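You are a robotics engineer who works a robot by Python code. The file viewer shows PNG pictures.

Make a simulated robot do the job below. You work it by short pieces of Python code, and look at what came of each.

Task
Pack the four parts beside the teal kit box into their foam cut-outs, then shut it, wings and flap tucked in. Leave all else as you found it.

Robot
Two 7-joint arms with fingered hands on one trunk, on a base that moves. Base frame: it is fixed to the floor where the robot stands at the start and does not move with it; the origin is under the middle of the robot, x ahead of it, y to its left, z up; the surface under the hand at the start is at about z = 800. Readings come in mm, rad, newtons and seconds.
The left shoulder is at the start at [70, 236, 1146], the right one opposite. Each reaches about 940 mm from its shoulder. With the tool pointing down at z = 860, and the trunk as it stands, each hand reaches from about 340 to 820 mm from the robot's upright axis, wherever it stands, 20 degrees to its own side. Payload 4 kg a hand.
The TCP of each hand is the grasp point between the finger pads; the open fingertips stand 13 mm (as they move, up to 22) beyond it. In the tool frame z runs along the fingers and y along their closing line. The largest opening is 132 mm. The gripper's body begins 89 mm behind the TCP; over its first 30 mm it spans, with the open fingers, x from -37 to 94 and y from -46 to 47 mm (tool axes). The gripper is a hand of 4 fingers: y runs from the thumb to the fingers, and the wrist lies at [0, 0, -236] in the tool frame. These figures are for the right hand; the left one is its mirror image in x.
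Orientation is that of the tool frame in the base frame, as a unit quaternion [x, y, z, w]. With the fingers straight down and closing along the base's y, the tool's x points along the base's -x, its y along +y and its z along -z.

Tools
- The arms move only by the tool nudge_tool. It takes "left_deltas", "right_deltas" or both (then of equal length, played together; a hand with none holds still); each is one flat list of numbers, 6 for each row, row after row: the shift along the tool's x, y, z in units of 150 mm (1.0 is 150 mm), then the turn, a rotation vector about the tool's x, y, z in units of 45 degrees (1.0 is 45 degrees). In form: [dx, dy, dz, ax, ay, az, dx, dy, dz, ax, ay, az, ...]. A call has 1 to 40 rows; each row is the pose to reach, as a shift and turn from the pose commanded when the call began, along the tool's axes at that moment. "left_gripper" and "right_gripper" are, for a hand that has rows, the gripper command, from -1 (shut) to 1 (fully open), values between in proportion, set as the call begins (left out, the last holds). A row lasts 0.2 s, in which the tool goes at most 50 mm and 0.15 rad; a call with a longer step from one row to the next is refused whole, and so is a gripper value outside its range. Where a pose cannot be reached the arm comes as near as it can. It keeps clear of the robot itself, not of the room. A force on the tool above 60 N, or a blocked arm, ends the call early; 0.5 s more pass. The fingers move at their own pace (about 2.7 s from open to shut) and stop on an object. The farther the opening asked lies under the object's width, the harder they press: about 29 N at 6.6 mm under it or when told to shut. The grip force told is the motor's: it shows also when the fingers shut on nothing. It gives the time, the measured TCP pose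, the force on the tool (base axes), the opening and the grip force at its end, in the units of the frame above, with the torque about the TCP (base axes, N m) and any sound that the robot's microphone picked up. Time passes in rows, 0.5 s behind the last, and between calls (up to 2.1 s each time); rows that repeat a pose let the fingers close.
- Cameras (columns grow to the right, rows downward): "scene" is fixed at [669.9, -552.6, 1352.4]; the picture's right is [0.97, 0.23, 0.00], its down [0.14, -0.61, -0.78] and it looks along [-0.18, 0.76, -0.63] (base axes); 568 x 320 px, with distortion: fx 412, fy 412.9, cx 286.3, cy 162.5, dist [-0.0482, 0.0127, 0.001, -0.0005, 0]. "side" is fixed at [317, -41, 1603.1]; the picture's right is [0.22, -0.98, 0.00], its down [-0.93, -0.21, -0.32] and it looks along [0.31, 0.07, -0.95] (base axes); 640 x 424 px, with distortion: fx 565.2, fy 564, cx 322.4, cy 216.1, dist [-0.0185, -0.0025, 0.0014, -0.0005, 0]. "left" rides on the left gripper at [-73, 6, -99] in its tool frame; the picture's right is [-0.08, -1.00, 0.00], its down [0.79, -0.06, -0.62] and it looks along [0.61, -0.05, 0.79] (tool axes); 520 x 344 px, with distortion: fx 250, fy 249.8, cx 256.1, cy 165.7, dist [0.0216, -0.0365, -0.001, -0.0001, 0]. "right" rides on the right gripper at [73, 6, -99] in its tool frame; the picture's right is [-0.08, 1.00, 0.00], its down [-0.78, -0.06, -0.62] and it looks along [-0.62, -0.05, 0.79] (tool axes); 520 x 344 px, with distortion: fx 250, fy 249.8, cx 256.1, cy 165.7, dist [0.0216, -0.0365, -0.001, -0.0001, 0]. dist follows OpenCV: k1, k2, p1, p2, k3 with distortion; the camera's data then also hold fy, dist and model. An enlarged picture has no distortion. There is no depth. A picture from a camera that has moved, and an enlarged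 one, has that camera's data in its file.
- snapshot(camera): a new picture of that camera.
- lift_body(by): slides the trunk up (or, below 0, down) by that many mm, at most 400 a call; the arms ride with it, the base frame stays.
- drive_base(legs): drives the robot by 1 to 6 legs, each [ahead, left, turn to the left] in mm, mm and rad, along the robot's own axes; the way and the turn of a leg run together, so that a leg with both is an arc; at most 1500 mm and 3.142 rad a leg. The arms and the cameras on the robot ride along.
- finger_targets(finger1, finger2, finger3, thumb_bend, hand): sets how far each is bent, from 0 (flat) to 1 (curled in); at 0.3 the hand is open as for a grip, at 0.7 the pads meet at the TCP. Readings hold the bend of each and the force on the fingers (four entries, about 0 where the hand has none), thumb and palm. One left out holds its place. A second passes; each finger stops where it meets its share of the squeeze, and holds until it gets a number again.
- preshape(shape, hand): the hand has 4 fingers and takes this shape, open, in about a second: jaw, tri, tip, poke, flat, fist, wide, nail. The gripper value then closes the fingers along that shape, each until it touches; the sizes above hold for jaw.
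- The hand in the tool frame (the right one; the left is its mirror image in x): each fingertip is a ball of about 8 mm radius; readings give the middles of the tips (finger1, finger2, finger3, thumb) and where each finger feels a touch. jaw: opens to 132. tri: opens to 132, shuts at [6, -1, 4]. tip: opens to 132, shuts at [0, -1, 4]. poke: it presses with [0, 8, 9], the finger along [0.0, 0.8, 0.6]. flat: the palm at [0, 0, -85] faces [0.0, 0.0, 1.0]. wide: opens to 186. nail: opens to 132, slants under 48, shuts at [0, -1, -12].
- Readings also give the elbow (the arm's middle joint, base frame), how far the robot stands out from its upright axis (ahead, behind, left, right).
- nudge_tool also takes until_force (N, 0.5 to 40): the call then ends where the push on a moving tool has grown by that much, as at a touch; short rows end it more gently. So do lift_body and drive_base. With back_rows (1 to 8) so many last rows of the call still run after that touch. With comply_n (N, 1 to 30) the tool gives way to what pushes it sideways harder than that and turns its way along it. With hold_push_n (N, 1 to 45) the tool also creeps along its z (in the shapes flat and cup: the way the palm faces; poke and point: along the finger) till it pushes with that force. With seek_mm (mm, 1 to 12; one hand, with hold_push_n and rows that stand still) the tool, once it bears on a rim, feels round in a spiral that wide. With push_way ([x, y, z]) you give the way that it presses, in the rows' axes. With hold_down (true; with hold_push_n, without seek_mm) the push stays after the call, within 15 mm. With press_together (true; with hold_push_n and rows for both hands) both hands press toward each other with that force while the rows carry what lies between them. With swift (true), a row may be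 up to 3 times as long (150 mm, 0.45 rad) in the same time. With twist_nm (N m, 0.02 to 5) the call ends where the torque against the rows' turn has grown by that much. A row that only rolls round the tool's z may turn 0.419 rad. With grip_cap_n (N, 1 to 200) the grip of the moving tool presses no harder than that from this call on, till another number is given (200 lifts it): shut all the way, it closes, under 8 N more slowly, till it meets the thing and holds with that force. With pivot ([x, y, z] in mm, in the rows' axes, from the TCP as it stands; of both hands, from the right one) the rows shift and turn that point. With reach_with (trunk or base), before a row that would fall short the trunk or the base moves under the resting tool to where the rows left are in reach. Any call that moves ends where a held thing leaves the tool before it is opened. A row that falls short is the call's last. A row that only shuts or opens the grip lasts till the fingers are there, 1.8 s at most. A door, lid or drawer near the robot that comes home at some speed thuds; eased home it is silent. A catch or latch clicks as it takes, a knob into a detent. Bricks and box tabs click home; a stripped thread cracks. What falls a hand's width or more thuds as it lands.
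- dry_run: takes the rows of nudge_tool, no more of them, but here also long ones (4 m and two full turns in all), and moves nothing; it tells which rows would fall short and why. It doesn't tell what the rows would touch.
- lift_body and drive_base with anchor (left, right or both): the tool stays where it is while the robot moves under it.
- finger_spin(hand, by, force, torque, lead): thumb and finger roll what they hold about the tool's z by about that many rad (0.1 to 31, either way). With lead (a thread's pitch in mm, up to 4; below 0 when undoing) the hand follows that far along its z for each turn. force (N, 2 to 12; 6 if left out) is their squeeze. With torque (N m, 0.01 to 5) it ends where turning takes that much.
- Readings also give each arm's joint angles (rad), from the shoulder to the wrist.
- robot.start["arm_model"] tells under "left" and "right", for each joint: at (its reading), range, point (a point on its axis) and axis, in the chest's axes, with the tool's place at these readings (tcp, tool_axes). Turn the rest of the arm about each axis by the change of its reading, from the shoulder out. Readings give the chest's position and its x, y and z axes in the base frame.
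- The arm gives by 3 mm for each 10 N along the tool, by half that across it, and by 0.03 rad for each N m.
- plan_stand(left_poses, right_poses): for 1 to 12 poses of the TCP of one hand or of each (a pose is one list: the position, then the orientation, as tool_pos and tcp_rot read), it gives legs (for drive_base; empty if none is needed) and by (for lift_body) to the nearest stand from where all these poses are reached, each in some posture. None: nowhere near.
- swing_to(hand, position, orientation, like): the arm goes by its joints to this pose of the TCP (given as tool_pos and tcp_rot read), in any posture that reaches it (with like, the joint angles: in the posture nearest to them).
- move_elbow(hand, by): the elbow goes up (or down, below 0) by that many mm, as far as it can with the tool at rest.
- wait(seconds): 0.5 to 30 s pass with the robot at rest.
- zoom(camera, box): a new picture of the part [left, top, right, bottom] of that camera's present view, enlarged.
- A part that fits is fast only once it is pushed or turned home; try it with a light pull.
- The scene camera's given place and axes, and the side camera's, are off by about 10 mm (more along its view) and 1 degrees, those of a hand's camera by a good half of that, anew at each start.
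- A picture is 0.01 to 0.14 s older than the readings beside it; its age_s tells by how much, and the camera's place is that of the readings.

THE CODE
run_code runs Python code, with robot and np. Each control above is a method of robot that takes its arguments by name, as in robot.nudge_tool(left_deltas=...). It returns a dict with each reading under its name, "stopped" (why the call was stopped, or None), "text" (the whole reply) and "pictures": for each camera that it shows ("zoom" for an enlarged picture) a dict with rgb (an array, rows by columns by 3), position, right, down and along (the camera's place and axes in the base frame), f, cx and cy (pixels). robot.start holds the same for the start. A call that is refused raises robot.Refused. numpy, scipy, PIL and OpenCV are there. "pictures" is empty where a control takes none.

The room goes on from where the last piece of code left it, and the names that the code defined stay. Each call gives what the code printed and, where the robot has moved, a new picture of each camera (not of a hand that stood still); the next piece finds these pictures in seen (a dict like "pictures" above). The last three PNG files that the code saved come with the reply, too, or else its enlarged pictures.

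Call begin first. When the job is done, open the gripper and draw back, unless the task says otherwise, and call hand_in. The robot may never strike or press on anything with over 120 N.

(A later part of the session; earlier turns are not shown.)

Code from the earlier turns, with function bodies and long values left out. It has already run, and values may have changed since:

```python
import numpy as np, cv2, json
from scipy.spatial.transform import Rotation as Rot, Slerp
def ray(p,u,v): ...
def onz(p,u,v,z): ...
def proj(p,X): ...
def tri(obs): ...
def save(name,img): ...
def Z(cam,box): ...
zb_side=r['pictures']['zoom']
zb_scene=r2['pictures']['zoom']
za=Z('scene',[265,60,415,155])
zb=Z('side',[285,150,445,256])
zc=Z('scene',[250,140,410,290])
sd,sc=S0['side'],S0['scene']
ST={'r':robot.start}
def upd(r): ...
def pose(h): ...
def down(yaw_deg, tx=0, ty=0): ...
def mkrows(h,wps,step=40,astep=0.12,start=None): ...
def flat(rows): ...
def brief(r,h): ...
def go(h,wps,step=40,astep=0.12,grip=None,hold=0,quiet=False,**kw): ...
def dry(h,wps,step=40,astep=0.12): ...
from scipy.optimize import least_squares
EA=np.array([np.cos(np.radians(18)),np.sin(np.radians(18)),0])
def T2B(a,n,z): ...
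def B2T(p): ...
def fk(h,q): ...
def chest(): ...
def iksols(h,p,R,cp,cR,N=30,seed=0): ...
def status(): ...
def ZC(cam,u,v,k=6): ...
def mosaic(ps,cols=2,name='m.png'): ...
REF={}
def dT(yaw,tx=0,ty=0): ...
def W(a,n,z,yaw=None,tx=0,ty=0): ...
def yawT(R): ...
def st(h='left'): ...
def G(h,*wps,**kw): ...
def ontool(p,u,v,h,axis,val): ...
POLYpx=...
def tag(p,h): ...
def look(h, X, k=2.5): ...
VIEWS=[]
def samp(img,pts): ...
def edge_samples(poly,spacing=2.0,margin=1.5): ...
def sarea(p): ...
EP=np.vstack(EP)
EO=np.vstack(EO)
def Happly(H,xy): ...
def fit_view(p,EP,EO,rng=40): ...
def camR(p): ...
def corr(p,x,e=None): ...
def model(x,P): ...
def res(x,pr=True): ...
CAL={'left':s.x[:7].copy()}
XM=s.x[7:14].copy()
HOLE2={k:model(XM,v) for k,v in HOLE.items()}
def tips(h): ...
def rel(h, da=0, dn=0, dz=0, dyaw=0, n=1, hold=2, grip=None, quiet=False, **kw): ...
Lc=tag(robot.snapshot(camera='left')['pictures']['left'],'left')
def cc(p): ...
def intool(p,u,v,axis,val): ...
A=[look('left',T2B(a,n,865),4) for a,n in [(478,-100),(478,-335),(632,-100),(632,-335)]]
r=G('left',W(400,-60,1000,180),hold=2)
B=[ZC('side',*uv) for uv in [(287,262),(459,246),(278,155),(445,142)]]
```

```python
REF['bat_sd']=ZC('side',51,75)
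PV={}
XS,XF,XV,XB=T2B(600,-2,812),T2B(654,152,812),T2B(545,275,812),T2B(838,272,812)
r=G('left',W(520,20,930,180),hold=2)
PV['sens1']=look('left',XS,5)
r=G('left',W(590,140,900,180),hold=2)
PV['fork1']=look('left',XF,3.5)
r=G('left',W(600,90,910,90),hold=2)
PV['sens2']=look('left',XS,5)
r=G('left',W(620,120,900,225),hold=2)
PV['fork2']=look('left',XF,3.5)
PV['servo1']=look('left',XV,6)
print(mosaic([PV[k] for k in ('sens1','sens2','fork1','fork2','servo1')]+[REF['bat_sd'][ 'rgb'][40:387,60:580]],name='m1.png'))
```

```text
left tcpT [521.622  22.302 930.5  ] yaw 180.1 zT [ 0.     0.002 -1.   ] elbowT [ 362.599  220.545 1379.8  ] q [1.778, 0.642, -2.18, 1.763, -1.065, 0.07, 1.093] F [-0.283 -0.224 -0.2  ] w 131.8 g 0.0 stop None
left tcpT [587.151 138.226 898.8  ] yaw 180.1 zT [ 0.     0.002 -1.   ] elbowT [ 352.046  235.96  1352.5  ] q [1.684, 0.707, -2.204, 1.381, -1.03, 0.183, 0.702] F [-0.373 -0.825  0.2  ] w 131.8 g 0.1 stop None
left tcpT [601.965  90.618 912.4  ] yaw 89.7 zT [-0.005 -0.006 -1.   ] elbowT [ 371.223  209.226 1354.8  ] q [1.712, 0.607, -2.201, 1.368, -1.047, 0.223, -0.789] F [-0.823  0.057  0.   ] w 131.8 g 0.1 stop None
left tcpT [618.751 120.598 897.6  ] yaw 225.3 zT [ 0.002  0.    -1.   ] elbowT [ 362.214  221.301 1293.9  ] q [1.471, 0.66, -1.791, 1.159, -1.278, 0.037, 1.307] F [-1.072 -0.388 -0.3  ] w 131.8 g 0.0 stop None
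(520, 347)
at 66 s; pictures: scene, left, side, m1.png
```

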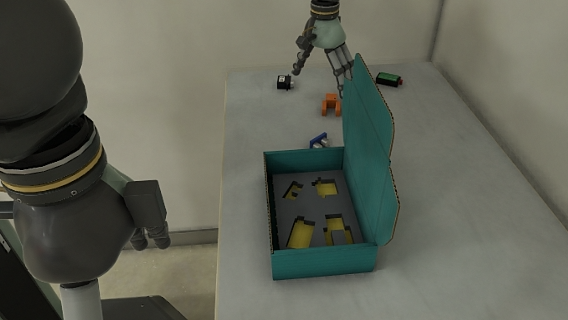

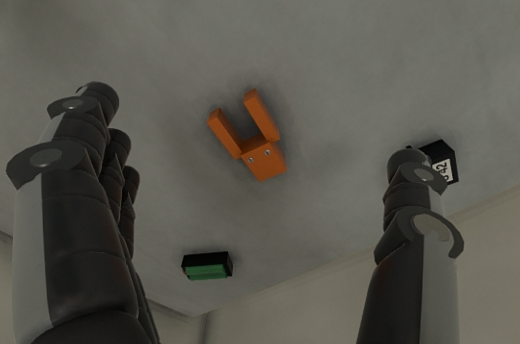

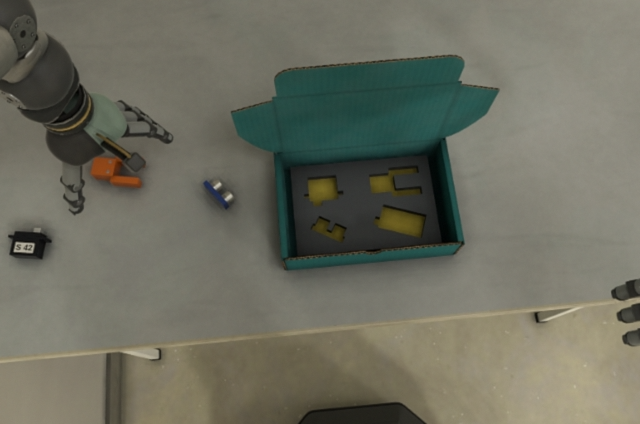

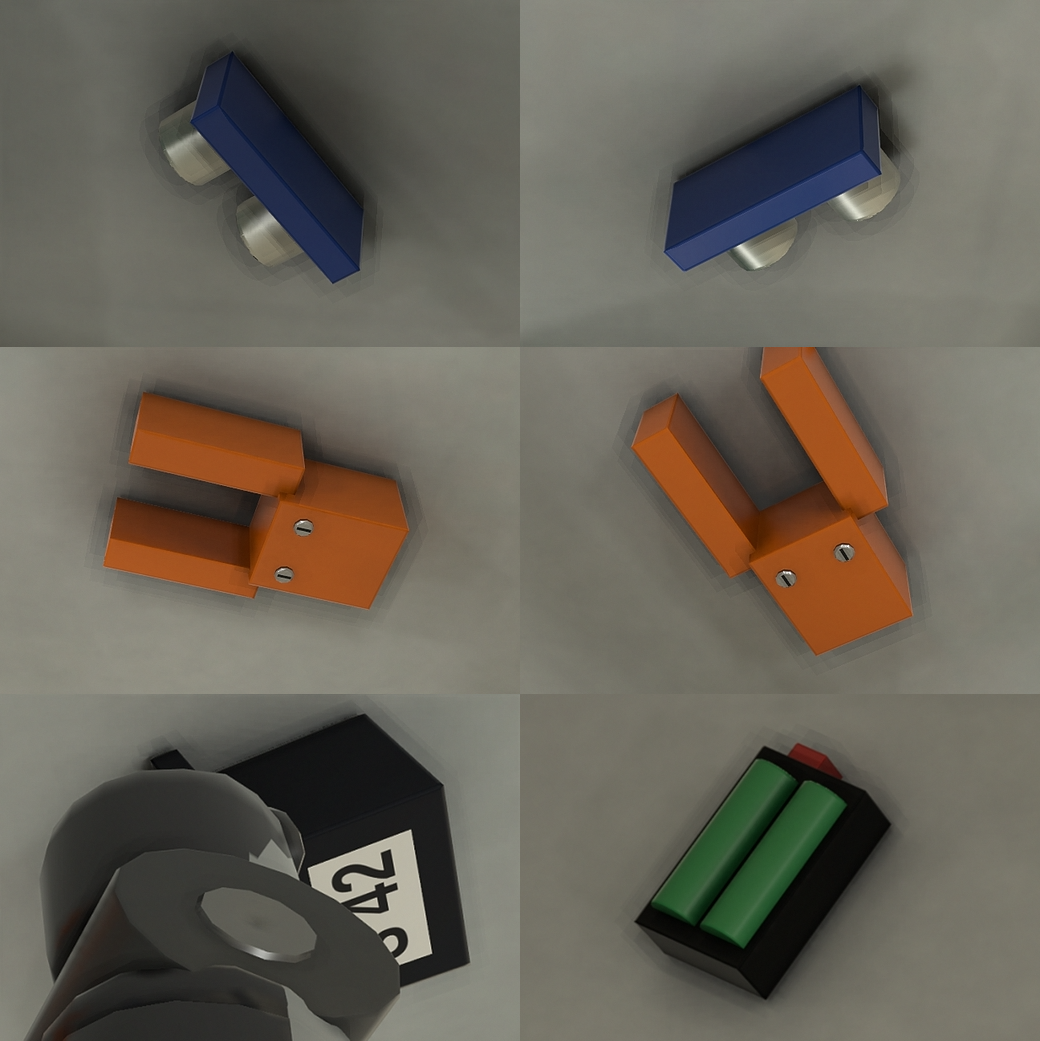

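```python
for k,p in REF.items(): p['cam']='scene' if k.endswith('_sc') else 'side'
for p in B+[zb_side,zb,sd]: p['cam']='side'
for p in [zc,za,zb_scene,sc]: p['cam']='scene'
def O(p,u,v,off=(0,0)): return (p,u-off[0],v-off[1])
s1,s2,f1,f2=PV['sens1'],PV['sens2'],PV['fork1'],PV['fork2']
OBS={
's_nr_can':[O(s1,192,120),O(s2,684,271,(520,0)),O(REF['sens_sd'],368,692,(0,422)),O(REF['sens_sc'],245,484,(0,319))],
's_nr_back':[O(s1,220,104),O(s2,664,252,(520,0)),O(REF['sens_sd'],348,711,(0,422)),O(REF['sens_sc'],233,478,(0,319))],
's_fl_can':[O(s1,333,283),O(s2,881,174,(520,0)),O(REF['sens_sd'],244,562,(0,422)),O(REF['sens_sc'],335,432,(0,319))],
's_fl_back':[O(s1,360,269),O(s2,862,151,(520,0)),O(REF['sens_sd'],223,580,(0,422)),O(REF['sens_sc'],324,427,(0,319))],
's_nr_back_b':[O(s1,233,52),O(s2,675,182,(520,0)),O(REF['sens_sd'],362,739,(0,422))],
's_fl_back_b':[O(s1,363,210),O(s2,860,84,(520,0))],
'f_np':[O(f1,279,499,(0,347)),O(f2,848,511,(520,347)),O(REF['fork_sd'],930,247,(640,0)),O(REF['fork_sc'],820,137,(568,0))],
'f_nl':[O(f1,409,530,(0,347)),O(f2,912,615,(520,347)),O(REF['fork_sd'],796,235,(640,0)),O(REF['fork_sc'],821,96,(568,0))],
'f_fl':[O(f1,369,609,(0,347)),O(f2,817,655,(520,347)),O(REF['fork_sd'],819,133,(640,0)),O(REF['fork_sc'],886,98,(568,0))],
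'f_fp':[O(f1,249,584,(0,347)),O(f2,749,563,(520,347)),O(REF['fork_sd'],951,143,(640,0)),O(REF['fork_sc'],886,138,(568,0))],
'f_tip_fo':[O(f1,104,566,(0,347)),O(f2,632,445,(520,347)),O(REF['fork_sd'],1109,134,(640,0))],
'f_tip_fi':[O(f1,109,537,(0,347)),O(f2,669,425,(520,347)),O(REF['fork_sd'],1103,168,(640,0))],
'f_tip_ni':[O(f1,129,463,(0,347)),O(f2,761,378,(520,347)),O(REF['fork_sd'],1085,257,(640,0))],
'f_tip_no':[O(f1,133,431,(0,347)),O(f2,801,357,(520,347)),O(REF['fork_sd'],1078,292,(640,0))],
'b_FR':[O(A[1],755,152,(520,0)),O(B[1],995,198,(640,0))],
'b_FRb':[O(A[1],858,114,(520,0)),O(B[1],933,263,(640,0))],
'b_BL':[O(A[2],287,532,(0,347)),O(B[2],293,617,(0,422))],
'b_BR':[O(A[3],760,525,(520,347)),O(B[3],963,605,(640,422)),O(zc,385,223)],
'b_hL':[O(A[2],254,523,(0,347)),O(B[2],346,618,(0,422))],
'b_hR':[O(A[3],794,525,(520,347)),O(B[3],915,613,(640,422))],
}
FIX=[]
for k,(pic,off,pp) in POLYpx.items():
    for (u,v),X in zip(pp,HOLE2[k]): FIX.append((REF[pic],u-off[0],v-off[1],X))
FIX+= [(zc,293,81,HOLE2['servo'][0]),(zc,301,114,HOLE2['servo'][1]),(zc,308,156,HOLE2['fork'][0]),(zc,252,172,HOLE2['bat'][0]),(zc,271,157,HOLE2['fork'][11]),(zc,182,122,HOLE2['sens'][8])]
names=list(OBS); X0=np.array([tri([(cc(p),u,v) for p,u,v in OBS[k]])[0] for k in names])
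def res2(x):
    cal={'side':x[:6],'scene':x[6:12]}; X=x[12:].reshape(-1,3); out=[]
    for k,Xk in zip(names,X):
        for p,u,v in OBS[k]:
            if 'hand' in p: out.append((proj(cc(p),Xk)[0]-[u,v])/3)
            else: out.append((proj(corr(p,cal[p['cam']]),Xk)[0]-[u,v])/1.2)
    for p,u,v,Xk in FIX: out.append((proj(corr(p,cal[p['cam']]),Xk)[0]-[u,v])/2)
    out.append(x[:12]/np.tile([10,10,15,.017,.017,.017],2))
    return np.concatenate(out)
s=least_squares(res2,np.r_[np.zeros(12),X0.ravel()],x_scale='jac',loss='soft_l1')
print(s.cost,len(s.fun),s.x[:12]*np.tile([1,1,1,57.3,57.3,57.3],2))
CAL['side']=s.x[:6].copy(); CAL['scene']=s.x[6:12].copy()
PT={}
for k in names:
    X,e=tri([(cc(p),u,v) for p,u,v in OBS[k]]); PT[k]=B2T(X); print(k,B2T(X).round(1),np.round(e,2))
```

```text
23.243815134225535 244 [-13.874   2.743  -8.655  -0.04    0.446   0.059   3.975  -4.441   4.751  -0.092  -0.591   0.844]
s_nr_can [579.2 -15.7 824.2] [0.01 0.42 0.1  0.51]
s_nr_back [575.2 -10.6 823.8] [0.38 0.49 0.25 0.38]
s_fl_can [617.1  13.5 824.2] [0.56 0.47 0.5  0.5 ]
s_fl_back [613.3  18.7 823.5] [0.72 0.43 0.75 0.55]
s_nr_back_b [575.5 -10.4 802.1] [0.35 0.03 0.38]
s_fl_back_b [613.4  19.1 802.6] [0.17 0.17]
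f_np [637.  152.8 824.1] [0.58 0.46 0.13 0.59]
f_nl [643.3 186.6 824.7] [0.46 0.38 0.45 0.14]
f_fl [670.7 181.4 824.8] [0.33 0.27 0.27 0.14]
f_fp [664.5 148.  824.9] [0.43 0.06 0.27 0.23]
f_tip_fo [665.3 109.1 820.2] [0.42 0.22 0.61]
f_tip_fi [655.4 110.7 820.4] [0.69 0.32 0.91]
f_tip_ni [631.9 115.6 820.1] [0.53 0.25 0.5 ]
f_tip_no [621.5 116.7 822.4] [0.71 0.4  0.61]
b_FR [ 472.  -343.2  863.8] [0.34 0.34]
b_FRb [ 476.7 -348.5  782.4] [0.14 0.14]
b_BL [633.3 -91.6 865.9] [0.21 0.21]
b_BR [ 633.  -342.3  867.3] [0.43 0.52 0.39]
b_hL [ 631.  -103.7  866.1] [0.63 0.63]
b_hR [ 631.5 -330.8  867.7] [0.15 0.15]
at 66 s; pictures: none, as the robot has not moved
```

```python
print('depth',B2T(tri([(cc(REF['h_servo']),858-640,465-422),(cc(VIEWS[2]),395,602-347)])[0]))
r=G('left',W(520,60,940,90))
r=upd(robot.preshape(shape='tip',hand='left'))
TAB=[];ims=[]
for bf,bt,bo in [(0.4,0.4,0.1),(0.45,0.75,0.2),(0.5,0.85,0.35),(0.55,0.5,0.0),(0.75,0.45,0.0),(0.85,0.35,0.0),(0.6,0.3,1.0)]:
    r=upd(robot.finger_targets(finger1=bo,finger2=bf,finger3=bo,thumb_bend=bt,hand='left')); r=upd(robot.wait(seconds=0.8))
    print(r['left_bend'],r['left_fingertips'],r['left_width'],r['left_finger forces']); TAB.append((r['left_bend'],r['left_fingertips']))
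    ims.append(ZC('scene',280,62,4)); tag(ims[-1],'left'); ims[-1].pop('hand'); ims[-1]['cam']='scene'
FIM=ims
mosaic([ims[i] for i in (0,1,2,4,5,6)],name='m1.png')
```

```text
depth [ 604.395 -137.456  815.369]
left tcpT [519.127  59.282 940.   ] yaw 89.8 zT [ 0.003  0.002 -1.   ] elbowT [ 337.068  255.232 1359.1  ] q [1.712, 0.775, -2.037, 1.766, -1.19, 0.024, -0.6] F [-0.509  0.376 -0.2  ] w 131.8 g 0.0 stop None
[0.1, 0.4, 0.09, 0.39] [[-23.4, 95.0, -6.1], [0.0, 57.5, 5.0], [22.8, 95.3, -6.1], [0.2, -58.7, 3.9]] 140.5 [0.1, 0.0, 0.0, 0.0, 0.1, 0.0]
[0.2, 0.45, 0.2, 0.74] [[-22.8, 85.7, 0.6], [0.3, 50.0, 5.3], [22.8, 84.5, -0.1], [-0.1, -2.0, -1.4]] 74.0 [0.0, 0.1, 0.0, 0.1, 0.0, 0.0]
[0.35, 0.5, 0.35, 0.85] [[-23.1, 66.1, 5.0], [0.5, 40.7, 5.6], [23.1, 66.7, 5.3], [-0.3, 13.7, -12.9]] 45.1 [0.0, 0.0, 0.0, 0.1, 0.0, 0.0]
[0.0, 0.54, 0.0, 0.5] [[-23.0, 104.5, -13.2], [-0.6, 32.4, 5.9], [22.6, 103.9, -12.6], [-0.2, -42.6, 3.5]] 133.9 [0.1, 0.1, 0.1, 0.0, 0.1, 0.0]
[0.0, 0.75, 0.0, 0.46] [[-23.0, 104.5, -13.2], [-0.3, -1.1, -1.2], [22.6, 103.9, -12.6], [0.2, -49.0, 3.9]] 141.3 [0.0, 0.0, 0.0, 0.1, 0.0, 0.0]
[0.0, 0.85, 0.0, 0.33] [[-23.0, 104.5, -13.2], [0.3, -13.3, -16.8], [22.6, 103.9, -12.6], [0.3, -66.5, 3.0]] 158.3 [0.0, 0.0, 0.0, 0.0, 0.0, 0.1]
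[0.7, 0.6, 0.7, 0.32] [[-23.4, 7.7, 6.2], [-0.2, 24.3, 5.3], [23.0, 7.0, 7.4], [-0.4, -77.2, 3.3]] 72.8 [0.1, 0.0, 0.1, 0.0, 0.0, 0.0]
at 86 s; pictures: scene, left, side, m1.png
```

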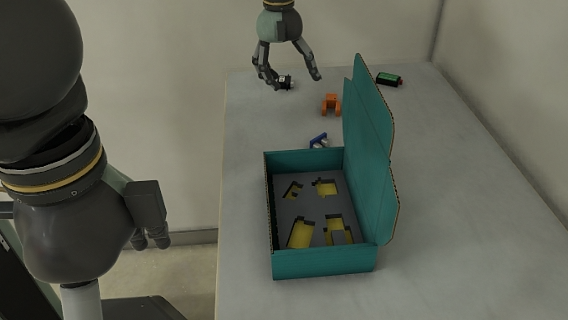

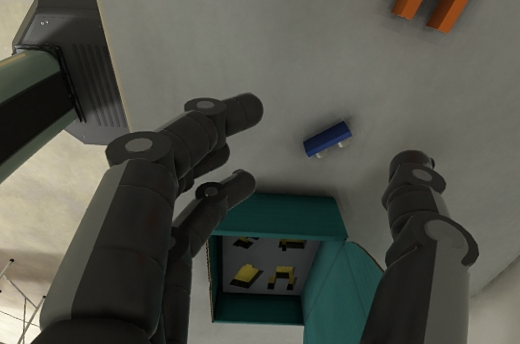

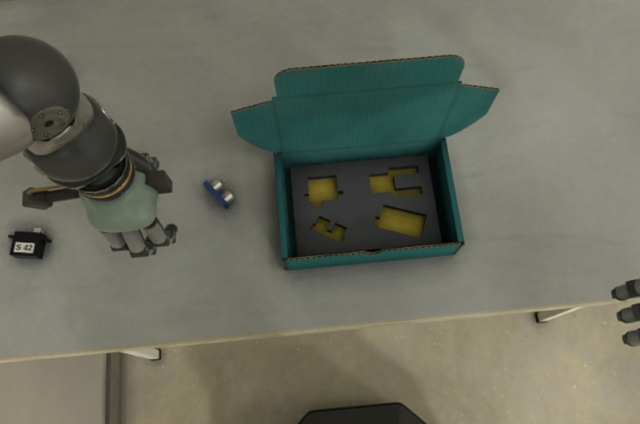

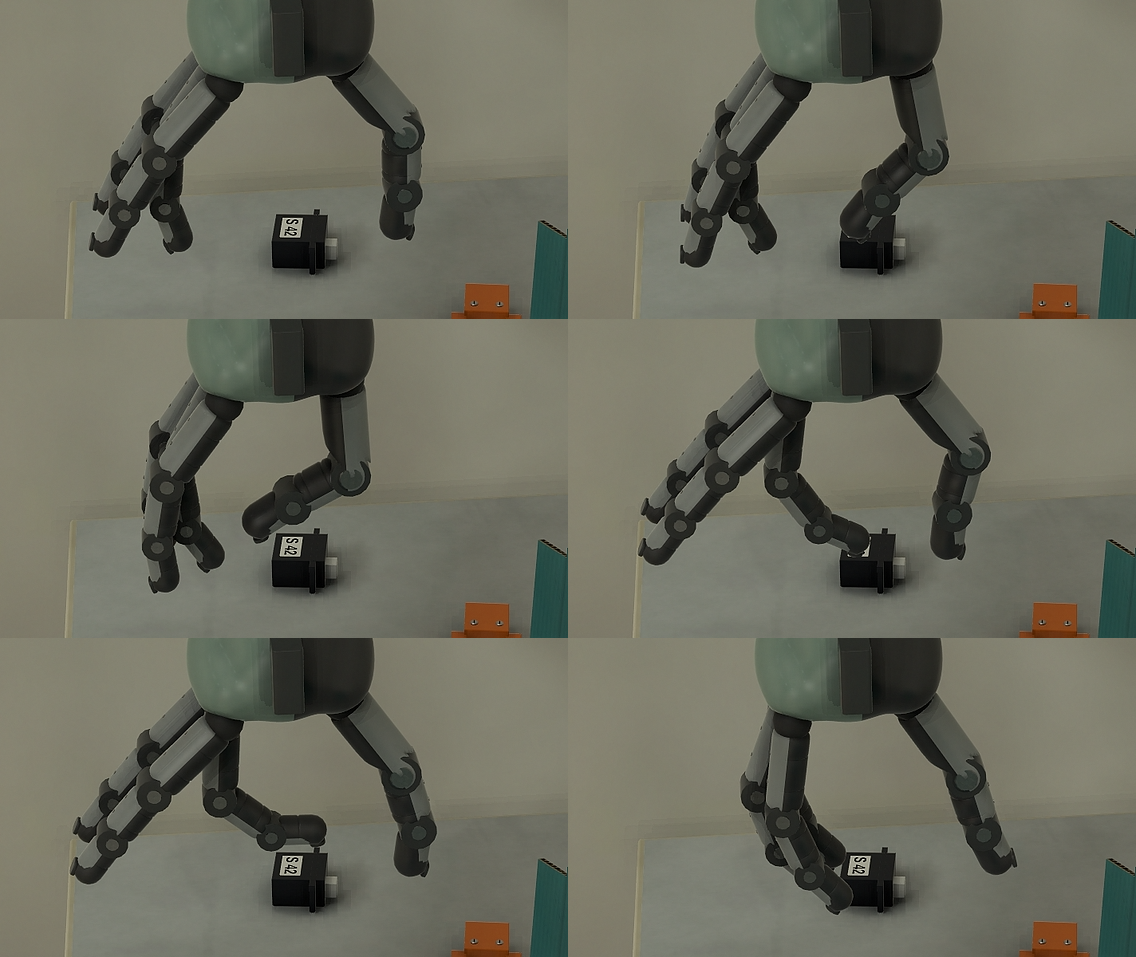

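```python
D=[(0,(0,0),'f',.1,(159,163),(124,215),33),(0,(0,0),'t',.4,(405,134),(403,196),11),(1,(568,0),'f',.2,(731,167),(707,223),33),(1,(568,0),'t',.75,(930,158),(882,201),11),
(2,(0,319),'f',.35,(166,489),(157,548),33),(2,(0,319),'t',.85,(350,476),(293,509),11),(4,(568,319),'f',0,(721,479),(680,526),33),(4,(568,319),'f',.75,(781,483),(819,531),10),(4,(568,319),'t',.45,(970,455),(952,516),11),
(5,(0,638),'f',.85,(220,803),(270,839),10),(5,(0,638),'t',.35,(402,776),(419,832),11),(6,(568,638),'f',.7,(783,822),(809,877),33),(6,(568,638),'t',.3,(968,780),(985,838),11)]
for i,off,w,b,p1,p2,x in sorted(D,key=lambda d:(d[2],d[3])):
    print(w,b,intool(FIM[i],p1[0]-off[0],p1[1]-off[1],0,x)[1:].round(1),intool(FIM[i],p2[0]-off[0],p2[1]-off[1],0,x)[1:].round(1))
print('mcp',intool(FIM[0],224,85,0,23),intool(FIM[0],350,60,0,0))
print('bracket',[intool(FIM[0],u,v,1,y) for u,v,y in [(274,78,8),(303,78,-8)]])
print('disc r', np.linalg.norm(intool(FIM[0],142,163,0,33)-intool(FIM[0],159,163,0,33)), np.linalg.norm(intool(FIM[0],424,134,0,11)-intool(FIM[0],405,134,0,11)))
# lid and wings
zsc=cc(zb_side)
for k,v in {'lidL':[(zb_side,166,99),(za,322,62)],'wingL':[(zb_side,95,123),(za,298,60)],'wingR':[(zb_side,546,84),(zc,431,137)],'lidR':[(zb_side,482,74),(zc,411,50)]}.items():
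    X,e=tri([(cc(p),u,v_) for p,u,v_ in v]); print(k,B2T(X),e)
def ona(p,u,v,a):
    o,d=ray(cc(p),u,v); return B2T(o+d*(a-o@EA)/(d@EA))
print('wing L',[ona(zb_side,u,v,629).round(0) for u,v in [(95,123),(108,164),(140,184),(166,191)]])
print('flap',[ona(zb_side,u,v,629).round(0) for u,v in [(168,70),(185,53),(470,28),(486,38)]])
```

```text
f 0 [ 66.4 -57.5] [ 88.9 -33.3]
f 0.1 [ 63.5 -56. ] [ 83.3 -28.8]
f 0.2 [ 61.7 -53.7] [ 76.2 -23.9]
f 0.35 [ 60.3 -52. ] [ 67.4 -19.9]
f 0.7 [ 36.4 -42.7] [ 24.8 -11.2]
f 0.75 [ 36.6 -42.6] [ 18.2 -14.3]
f 0.85 [ 33.  -41.8] [  8. -20.]
t 0.3 [-59.8 -49.4] [-69.3 -16.3]
t 0.35 [-60.7 -51.7] [-70.3 -19.8]
t 0.4 [-62.4 -53.5] [-61.9 -18.9]
t 0.45 [-60.7 -52.8] [-51.8 -19.2]
t 0.75 [-40.2 -41.7] [-15.  -19.1]
t 0.85 [-34.  -42.6] [ -4.1 -26. ]
mcp [ 23.     28.896 -90.094] [  0.    -35.443 -89.692]
bracket [array([  87.99 ,    8.   , -119.706]), array([  47.837,   -8.   , -101.94 ])]
disc r 8.386669228115002 9.826219856624922
lidL [ 632.085 -103.178 1018.838] [0.035335767337718454, 0.03533576733787802]
wingL [632.562 -49.316 992.182] [0.18111984635155276, 0.18111984635170228]
wingR [ 633.037 -383.752  993.975] [0.31146162109479825, 0.3114616210947258]
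lidR [ 633.583 -330.503 1015.113] [0.3705989162059636, 0.3705989162062211]
wing L [array([629., -50., 999.]), array([629., -51., 933.]), array([629., -72., 892.]), array([629., -92., 874.])]
flap [array([ 629., -107., 1061.]), array([ 629., -120., 1079.]), array([ 629., -306., 1081.]), array([ 629., -319., 1068.])]
at 86 s; pictures: none, as the robot has not moved
```

```python
FB=np.array([0,.1,.2,.3,.35,.45,.6,.7,.75,.85])
FP=np.array([[66,-57,89,-33,104,-13],[64,-56,83,-29,95,-6],[62,-54,76,-24,85,0],[60,-52,71,-19,74,5],[60,-52,67,-19,66,5],[57,-51,54,-17,50,5],[46,-46,35,-13,24,5],[38,-43,24,-11,8,5],[36,-42,18,-14,-1,-1],[33,-42,8,-20,-13,-17]],float)
TB=np.array([.3,.35,.4,.45,.59,.69,.75,.85])
TP=np.array([[-61,-50,-74,-18,-76,4],[-61,-52,-70,-19,-67,4],[-62,-53,-62,-19,-59,4],[-61,-52,-53,-19,-50,4],[-55,-46,-38,-17,-27,4],[-46,-41,-24,-15,-11,3.4],[-40,-42,-15,-19,-2,-1.4],[-34,-43,-4,-26,14,-13]],float)
def hand_spheres(h,bends):
    S=[];N=[]; sx=1 if h=='left' else -1
    def chain(x,pts,r,nm):
        for a,b in zip(pts[:-1],pts[1:]):
            for t in np.linspace(0,1,9): q=np.array(a)*(1-t)+np.array(b)*t; S.append([x,q[0],q[1],r]); N.append(nm)
    for i,x in enumerate((-23,0,23)):
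        v=[np.interp(bends[i],FB,FP[:,j]) for j in range(6)]
        chain(x*sx,[(29,-90),v[0:2],v[2:4]],9.5,'f%d'%(i+1)); chain(x*sx,[v[2:4],v[4:6]],8.5,'f%dtip'%(i+1))
    v=[np.interp(bends[3],TB,TP[:,j]) for j in range(6)]
    chain(0,[(-35,-90),v[0:2],v[2:4]],11,'th'); chain(0,[v[2:4],v[4:6]],10.5,'thtip')
    for x in (-20,0,20):
        for y in (-26,0,26):
            for z in (-107,-125): S.append([x,y,z,21]); N.append('palm')
    for z in range(-140,-100,6): S.append([56*sx,0,z,10]); N.append('bracket')
    for x in (-80,-65):
        S.append([x*sx,6,-104,17]); N.append('cam')
    for z in (-170,-190): S.append([0,0,z,42]); N.append('wrist')
    for z in (-220,-240): S.append([0,0,z,52]); N.append('wrist2')
    return np.array(S),N
BOXES={'front':([472,-343,800],[477,-92,865]),'left':([472,-101,800],[633,-92,867]),'right':([472,-343,800],[633,-334,867]),
 'lid':([629,-335,800],[634,-100,1081]),'wingL':([629,-104,885],[634,-50,1000]),'wingR':([629,-384,885],[634,-330,1000]),'foam':([477,-334,800],[629,-101,822.8]),'table':([388,-830,700],[1030,375,801.5]),'wall':([-500,440,0],[2000,500,2000])}
def clear(h,P,R,bends,boxes=None,lim=15):
    S,N=hand_spheres(h,bends); C=B2T(P+R.apply(S[:,:3])); out=[]
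    for k,(lo,hi) in (boxes or BOXES).items():
        q=np.maximum(np.array(lo)-C,C-np.array(hi)); d=np.linalg.norm(np.maximum(q,0),axis=1)+np.minimum(q.max(1),0)-S[:,3]
        for nm in dict.fromkeys(N):
            m=min(dd for dd,n_ in zip(d,N) if n_==nm)
            if m<lim: out.append('%s/%s %.1f'%(k,nm,m))
    return out
def fb(y): return 0.3+(74.3-y)/166
def tb(y): return 0.3+(y+76)/166
def gp(c,yaw,yc=0,tx=0,ty=0):
    # tool pose with pinch middle (tool [0,yc,4.5]) at table point c
    R=dT(yaw,tx,ty); return T2B(*c)-R.apply([0,yc,4.5]),R
for nm,c,yaw,w,yc,tx,ty,bo in [('sens',(531.5,-152.3,816+15),240.6,19,0,0,0,0),('sens',(531.5,-152.3,816+15),240.6,19,-10,0,0,0),
   ('servo',(592,-159,815+17),180,40,-20,0,15,0),('servo',(592,-159,815+17),180,40,-15,0,15,0),
   ('fork',(587.8,-249,815+18),180,34,0,0,14,.35),('fork',(587.8,-249,815+18),180,34,18,0,14,.15),
   ('bat',(531,-253,815+14),250,34,-20,0,0,0),('bat',(527,-264,815+14),250,34,-22,0,0,0)]:
    P,R=gp(c,yaw,yc,tx,ty); b=[bo,fb(yc+w/2+8),bo,tb(yc-w/2-9.5)]
    print(nm,np.round(b,2),B2T(P),B2T(R.apply([0,0,1])),clear('left',P,R,b))
```

```text
sens [0.   0.64 0.   0.64] [ 531.5 -152.3  835.5] [ 0.  0. -1.] ['front/th 5.6', 'lid/f1tip 9.7', 'lid/f3 -0.8', 'lid/f3tip -10.7', 'foam/f2tip -0.8', 'foam/thtip -1.5']
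sens [0.   0.7  0.   0.58] [ 540.212 -157.209  835.5  ] [ 0.  0. -1.] ['front/th 9.9', 'lid/f1 13.0', 'lid/f1tip 1.0', 'lid/f3 -9.5', 'lid/f3tip -10.2', 'foam/f2 14.3', 'foam/f2tip -0.5', 'foam/thtip -1.8']
servo [0.   0.7  0.   0.46] [ 590.835 -179.     836.347] [ 0.259 -0.    -0.966] ['left/th 10.9', 'lid/f3 15.0', 'lid/f3tip 10.8', 'lid/bracket 1.0', 'foam/f1tip 11.7', 'foam/f2 14.7', 'foam/f2tip 0.2', 'foam/thtip -0.8']
servo [0.   0.67 0.   0.49] [ 590.835 -174.     836.347] [ 0.259 -0.    -0.966] ['left/th 7.8', 'left/thtip 13.8', 'lid/f3 15.0', 'lid/f3tip 10.8', 'lid/bracket 1.0', 'foam/f1tip 11.7', 'foam/f2tip 0.2', 'foam/thtip -0.8']
fork [0.35 0.6  0.35 0.6 ] [ 586.711 -249.     837.366] [ 0.242 -0.    -0.97 ] ['right/f1 8.5', 'right/f1tip 9.5', 'right/f3 8.5', 'right/f3tip 9.5', 'lid/f3tip 10.3', 'lid/bracket 3.1', 'foam/f1tip -4.3', 'foam/f2tip 1.2', 'foam/f3tip 6.8', 'foam/thtip 0.2']
fork [0.15 0.49 0.15 0.71] [ 586.711 -231.     837.366] [ 0.242 -0.    -0.97 ] ['right/f1 14.0', 'right/f1tip 4.5', 'right/f3 14.1', 'right/f3tip 4.5', 'lid/f3tip 12.2', 'lid/bracket 3.1', 'foam/f1tip 3.4', 'foam/f2tip 1.2', 'foam/f3tip 14.5', 'foam/thtip 2.1']
bat [0.   0.72 0.   0.48] [ 549.794 -259.84   833.5  ] [ 0.  0. -1.] ['front/th 10.3', 'right/f1 12.6', 'right/f1tip 9.7', 'lid/f1 -6.1', 'lid/f1tip -10.3', 'lid/f3 -11.0', 'lid/f3tip -1.2', 'foam/f2 13.2', 'foam/f2tip -0.7', 'foam/thtip -3.8']
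bat [0.   0.73 0.   0.47] [ 547.673 -271.524  833.5  ] [ 0.  0. -1.] ['front/th 7.6', 'front/thtip 11.9', 'right/f1 0.9', 'right/f1tip -2.0', 'lid/f1 -3.9', 'lid/f1tip -10.3', 'lid/f3 -11.6', 'lid/f3tip -3.3', 'wingR/f1 9.1', 'wingR/f1tip 11.9', 'foam/f2 14.0', 'foam/f2tip 0.7', 'foam/thtip -3.8']
at 86 s; pictures: none, as the robot has not moved
```

```python
def rot2(deg): c,s=np.cos(np.radians(deg)),np.sin(np.radians(deg)); return np.array([[c,-s],[s,c]])
def FT(h,f1=None,f2=None,f3=None,t=None,wait=0.5):
    kw={k:float(v) for k,v in (('finger1',f1),('finger2',f2),('finger3',f3),('thumb_bend',t)) if v is not None}
    r=upd(robot.finger_targets(hand=h,**kw))
    if wait: r=upd(robot.wait(seconds=wait))
    print('bend',r[h+'_bend'],'tips',r[h+'_fingertips'],'ff',r[h+'_finger forces'],'touch',r.get(h+'_touch'),'F',B2T(np.array(r[h+'_force'])).round(1))
    return r
def settle(h,P,R,tol=0.5,n=3,**kw):
    for i in range(n):
        p,Rr=pose(h)
        if np.linalg.norm(p-P)<tol and (Rr.inv()*R).magnitude()<0.005: break
        go(h,[(P,R)],hold=2,quiet=True,**kw)
    p,Rr=pose(h); print('err',B2T(p-P).round(2),np.degrees((Rr*R.inv()).as_rotvec()).round(2))
ZT=801.8
sens_o=np.array([594.25,4.05]); sens_ang=-52.4
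c=sens_o+rot2(sens_ang)@[10.4,12.9]
for tx in (4,-4): print(tx,B2T(dT(sens_ang+270,tx).apply([0,1,0])))
Pg,Rg=gp((c[0],c[1],ZT+16.5),sens_ang+270,0,4,0)
bo=0.45; b=[bo,fb(10.4+8+7),bo,tb(-10.4-9.5-7)]
print(b,clear('left',Pg,Rg,b), clear('left',Pg+[0,0,60],Rg,b),clear('left',Pg+[0,0,120],Rg,b))
FT('left',*b)
r=G('left',W(540,50,930,170),W(570,45,900,sens_ang+270),grip_cap_n=10)
r=G('left',(Pg+[0,0,35],Rg),hold=2); settle('left',Pg+[0,0,35],Rg)
p=look('left',T2B(600,-2,812),2.5)
im=p['rgb'].copy()
for k in PT:
    if k.startswith('s_'): cv2.circle(im,tuple(proj(cc(p),T2B(*PT[k]))[0].round().astype(int)),2,(255,0,0),-1)
save('m1.png',im)
```

```text
4 [ 0.609 -0.79  -0.07 ]
-4 [ 0.609 -0.79   0.07 ]
[0.45, 0.594578313253012, 0.45, 0.5957831325301205] ['wingL/f1 -4.4', 'wingL/f2 9.5', 'wingL/palm -2.3', 'wingL/wrist 3.3', 'wingL/wrist2 7.7', 'table/f1tip 4.3', 'table/f2tip 6.1', 'table/f3tip 4.3', 'table/thtip 8.7'] ['wingL/f1 -10.1', 'wingL/f1tip -5.9', 'wingL/f2 6.4', 'wingL/palm -1.4'] ['wingL/f1 -10.1', 'wingL/f1tip -5.9', 'wingL/f2 6.4']
bend [0.45, 0.59, 0.45, 0.59] tips [[-22.7, 48.7, 4.8], [0.0, 25.9, 4.4], [23.0, 49.0, 4.2], [0.1, -26.6, 4.1]] ff [0.0, 0.0, 0.1, 0.1, 0.0, 0.0] touch None F [ 1.1  0.2 -1.2]
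left tcpT [571.124  45.858 899.4  ] yaw 217.4 zT [-0.003 -0.009 -1.   ] elbowT [ 356.847  224.201 1294.4  ] q [1.463, 0.665, -1.775, 1.449, -1.286, -0.047, 1.44] F [-0.504 -0.257  0.7  ] w 65.3 g 0.1 stop None
left tcpT [611.091   4.797 858.1  ] yaw 217.5 zT [-0.039  0.062 -0.997] elbowT [ 398.726  131.419 1271.1  ] q [1.407, 0.38, -1.827, 1.065, -1.288, -0.007, 1.365] F [ 0.224 -0.283  0.7  ] w 65.3 g 0.1 stop None
err [-1.09 -1.93  0.71] [ 0.08 -0.12 -0.01]
at 96 s; pictures: scene, left, side, m1.png
```

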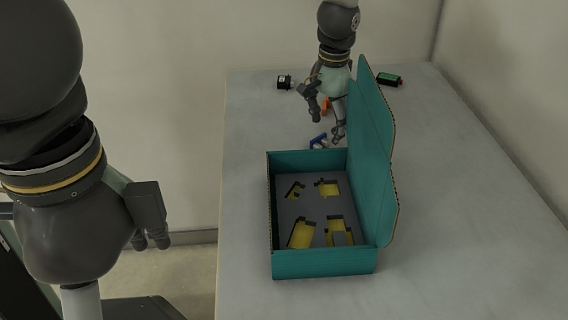

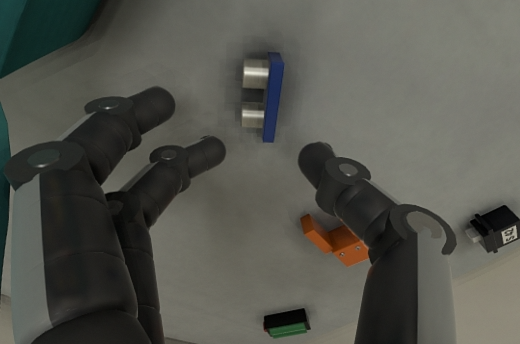

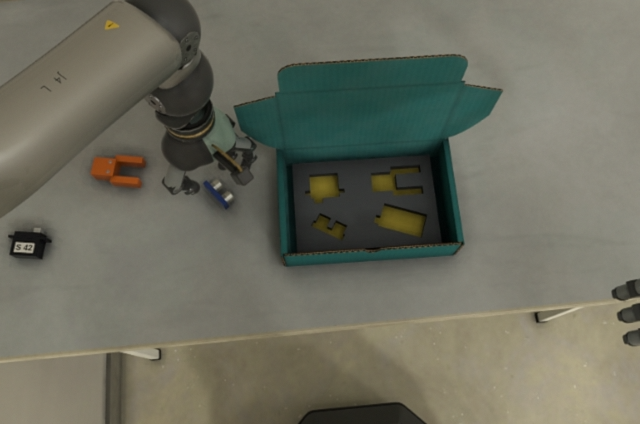

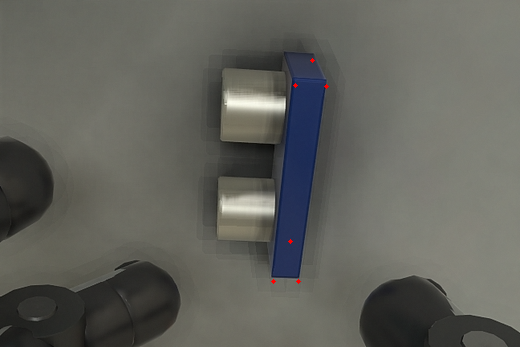

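```python
r=rel('left',da=-8,dn=35,n=3)
def fitbox(show=True):
    # box shift from the side camera's view of the cut-outs
    p=ZC('side',365,203,3.6); p['cam']='side'; q=cc(p)
    E=model(XM,EP); print(fit_view(q,BX(E),Rot.from_euler('z',BOXP[2],degrees=True).apply(EO),rng=24))
    ok,tgt,n=q['edge']
    def f(x): return np.sum((proj(q,BX(E,x))[ok]-tgt[ok])*n[ok],1)
    s=least_squares(f,BOXP,loss='soft_l1',f_scale=.5); print('box',s.x,np.median(np.abs(s.fun)))
    return s.x,q
BC=T2B(553,-217,0); BOXP=np.zeros(3)
def BX(P,x=None):
    x=BOXP if x is None else x
    return Rot.from_euler('z',x[2],degrees=True).apply(np.asarray(P)-BC)+BC+T2B(x[0],x[1],0)
def BXi(P):
    return Rot.from_euler('z',-BOXP[2],degrees=True).apply(np.asarray(P)-BC-T2B(BOXP[0],BOXP[1],0))+BC
BOXP,q=fitbox()
def clear(h,P,R,bends,boxes=None,lim=15,raw=False):
    S,N=hand_spheres(h,bends); Cw=P+R.apply(S[:,:3]); N=np.array(N); out=[]
    for k,(lo,hi) in (boxes or BOXES).items():
        C=B2T(Cw) if k in ('table','wall') else B2T(BXi(Cw))
        q=np.maximum(np.array(lo)-C,C-np.array(hi)); d=np.linalg.norm(np.maximum(q,0),axis=1)+np.minimum(q.max(1),0)-S[:,3]
        for nm in dict.fromkeys(N):
            m=d[N==nm].min()
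            if m<lim: out.append((k+'/'+nm,round(float(m),1)))
    return out
def pathclear(h,wps,bends=None,margin=3,skip=('foam','table')):
    bends=bends or ST['r'][h+'_bend']; p,R=pose(h); worst={}
    for P2,R2 in wps:
        R2=R if R2 is None else R2; rv=(R.inv()*R2).as_rotvec(); n=int(max(np.linalg.norm(P2-p)/8,np.linalg.norm(rv)/.06))+1
        for t in np.linspace(0,1,n+1)[1:]:
            for k,d in clear(h,p+(P2-p)*t,R*Rot.from_rotvec(rv*t),bends,lim=margin):
                if k.split('/')[0] not in skip: worst[k]=min(d,worst.get(k,99))
        p,R=P2,R2
    return worst
def GS(h,*wps,margin=3,skip=('foam','table'),**kw):
    w=pathclear(h,wps,margin=margin,skip=skip)
    if w: raise RuntimeError('not clear: %s'%w)
    return G(h,*wps,**kw)
for ty in (0,-10,-15):
  for b in ([.55,.59,.5,.59],[.85,.59,.8,.59]):
    Pg,Rg=gp((c[0],c[1],ZT+16.5),sens_ang+270,0,4,ty); print(ty,b,[clear('left',Pg+[0,0,dz],Rg,b,lim=8) for dz in (0,35)])
```

```text
left [602.   36.8 856.4] yaw 217.6 F [ 0.9 -0.1  0.3] T [-0.    0.03 -0.04] ff [0.0, 0.1, 0.0, 0.0, 0.0, 0.0] w 65.3 g 0.0 
((np.float64(7297.788581828685), 2, -4), np.int64(429), np.float64(0.2519060295788324))
box [ 2.821 -1.266 -1.318] 0.3870851211011796
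0 [0.55, 0.59, 0.5, 0.59] [[('wingL/f1', 6.2), ('wingL/palm', 4.6), ('table/f1tip', 5.5), ('table/f2tip', 6.0), ('table/f3tip', 4.9)], [('wingL/f1', 1.1), ('wingL/f2', 7.6), ('wingL/palm', 4.6)]]
0 [0.85, 0.59, 0.8, 0.59] [[('wingL/palm', 4.6), ('table/f2tip', 6.0)], [('wingL/f2', 7.6), ('wingL/palm', 4.6)]]
-10 [0.55, 0.59, 0.5, 0.59] [[('wingL/f1', 2.8), ('table/f2tip', 6.0), ('table/f3tip', 1.0)], [('wingL/f1', -2.5)]]
-10 [0.85, 0.59, 0.8, 0.59] [[('table/f2tip', 6.0)], []]
-15 [0.55, 0.59, 0.5, 0.59] [[('wingL/f1', 4.7), ('table/f2tip', 6.1), ('table/f3tip', -0.9)], [('wingL/f1', -0.8)]]
-15 [0.85, 0.59, 0.8, 0.59] [[('table/f2tip', 6.1)], []]
at 97 s; pictures: scene, left, side, 125_zoom.png
```

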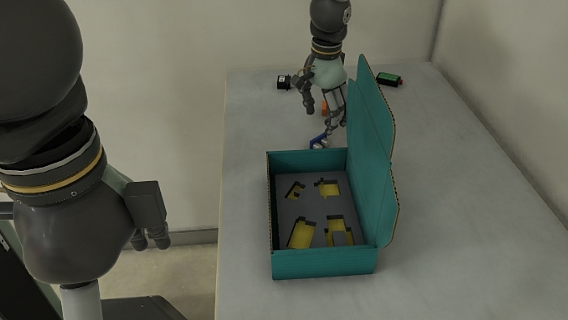

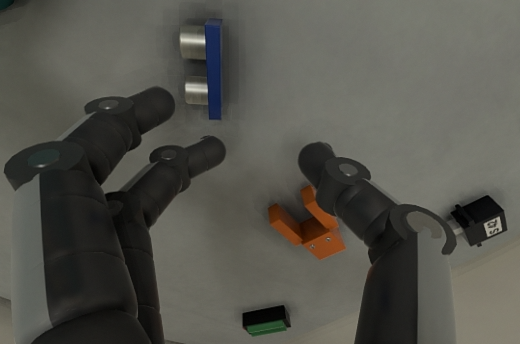

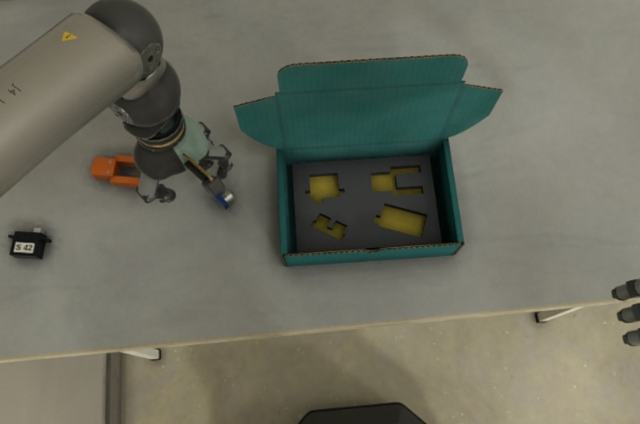

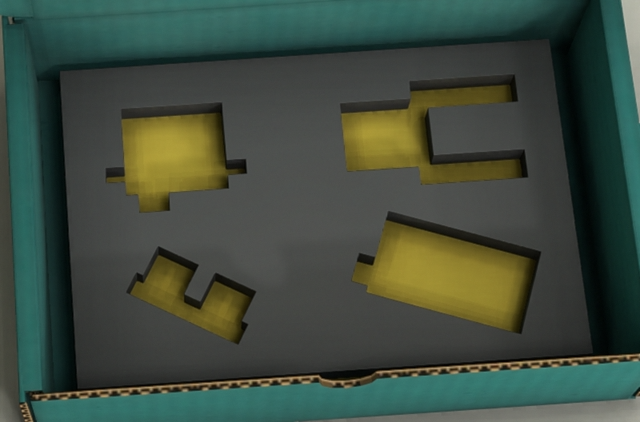

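```python
FT('left',.85,.59,.8,.59,wait=1)
Pg,Rg=gp((c[0],c[1],ZT+16.5),sens_ang+270,0,4,-10)
GS('left',(Pg+[0,0,30],Rg),hold=2,step=15)
GS('left',(Pg+[0,0,8],Rg),hold=2,step=8,until_force=4)
print(B2T(Pg)); settle('left',Pg,Rg,step=4); print(tips('left'))
p=look('left',T2B(600,-2,812),2)
a1=ZC('side',215,190); a2=ZC('scene',320,138)
mosaic([p,a1,a2],name='m1.png')
```

```text
bend [0.72, 0.59, 0.71, 0.59] tips [[-23.1, 9.5, -2.4], [0.0, 25.9, 4.4], [23.1, 10.2, -1.5], [0.1, -26.6, 4.1]] ff [0.0, 0.1, 0.0, 0.0, 0.0, 0.0] touch None F [-0.3  0.2  0. ]
left tcpT [612.33    4.079 854.3  ] yaw 216.9 zT [-0.183 -0.053 -0.982] elbowT [ 408.275   89.938 1268.4  ] q [1.417, 0.257, -1.983, 0.756, -1.274, 0.356, 1.196] F [ 1.051 -0.972 -0.2  ] w 18.7 g 0.1 stop None
left tcpT [610.235   5.075 829.7  ] yaw 216.9 zT [-0.183 -0.053 -0.982] elbowT [ 409.369   83.274 1253.2  ] q [1.374, 0.227, -2.002, 0.689, -1.243, 0.368, 1.175] F [-0.25  -0.445 -0.1  ] w 18.6 g 0.0 stop None
[611.625   3.908 822.721]
err [0.45 0.04 0.08] [-0.09  0.3  -0.48]
[[588.652   2.801 844.405]
 [626.593 -17.055 816.617]
 [627.172  25.495 827.535]
 [595.649  25.163 820.673]]
at 105 s; pictures: scene, left, side, m1.png
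```

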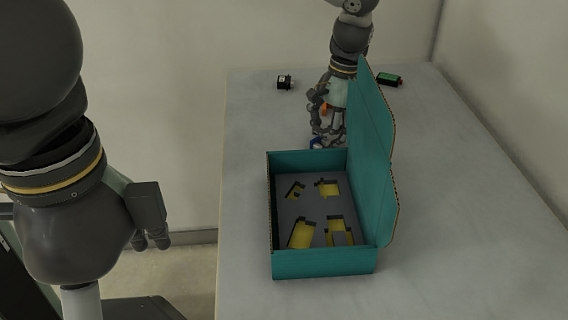

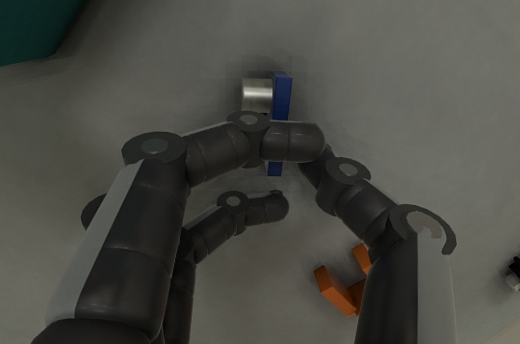

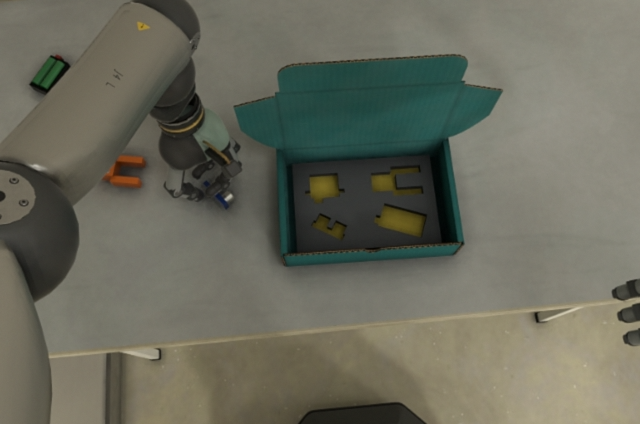

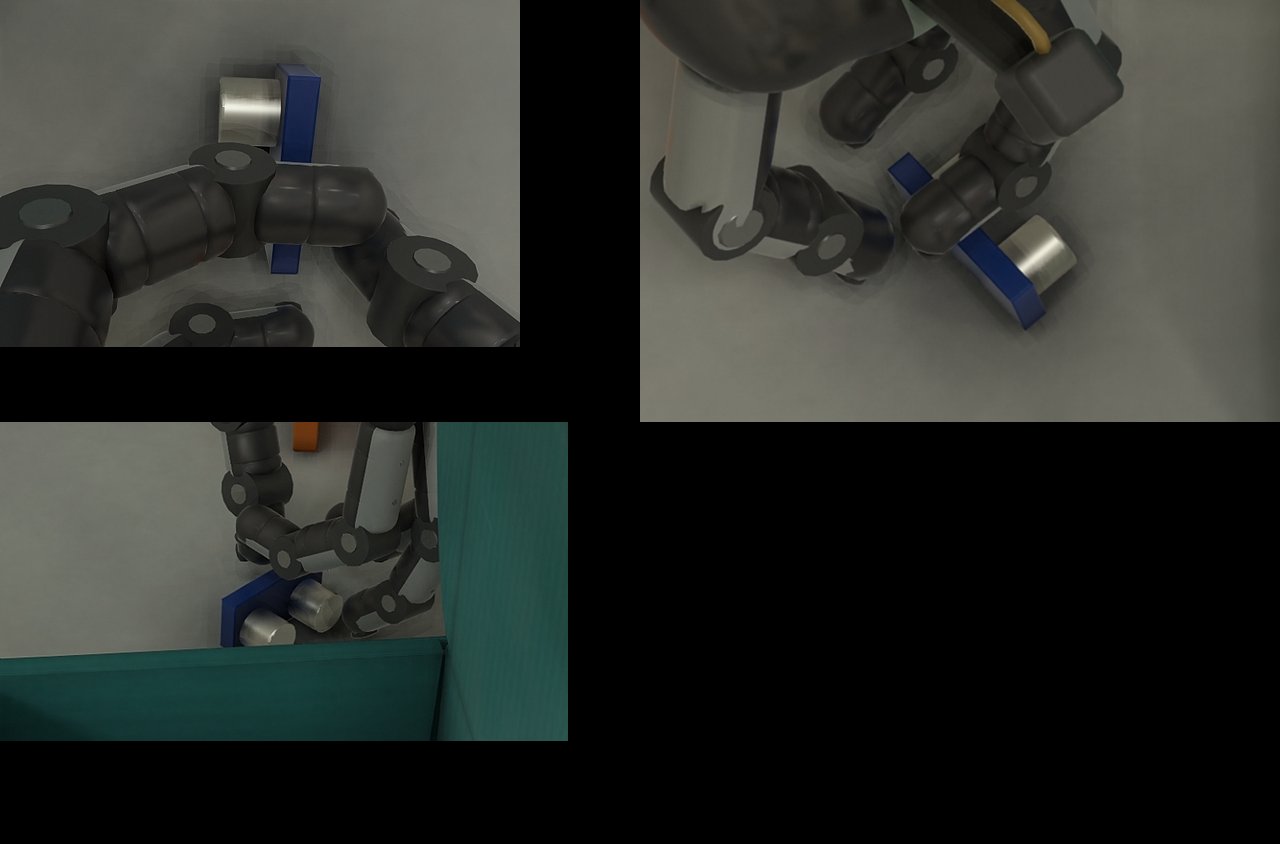

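```python
r=FT('left',f2=.69,t=.69,wait=1); print(r['left_grip_force'])
p=look('left',T2B(600,-2,812),2)
a1=ZC('side',215,190); a2=ZC('scene',320,138)
mosaic([p,a1,a2],name='m1.png')
```

```text
bend [0.85, 0.6, 0.8, 0.69] tips [[-22.9, -14.5, -16.8], [0.3, 23.2, 7.6], [23.8, -8.7, -8.5], [0.2, -10.2, 2.9]] ff [0.1, 5.4, 0.1, 0.0, 7.9, 0.1] touch [None, [0.9, 18.5, 8.0], None, [-0.4, -3.3, 4.5]] F [-0.4  2.1  3.2]
6.9
at 108 s; pictures: scene, left, side, m1.png
```

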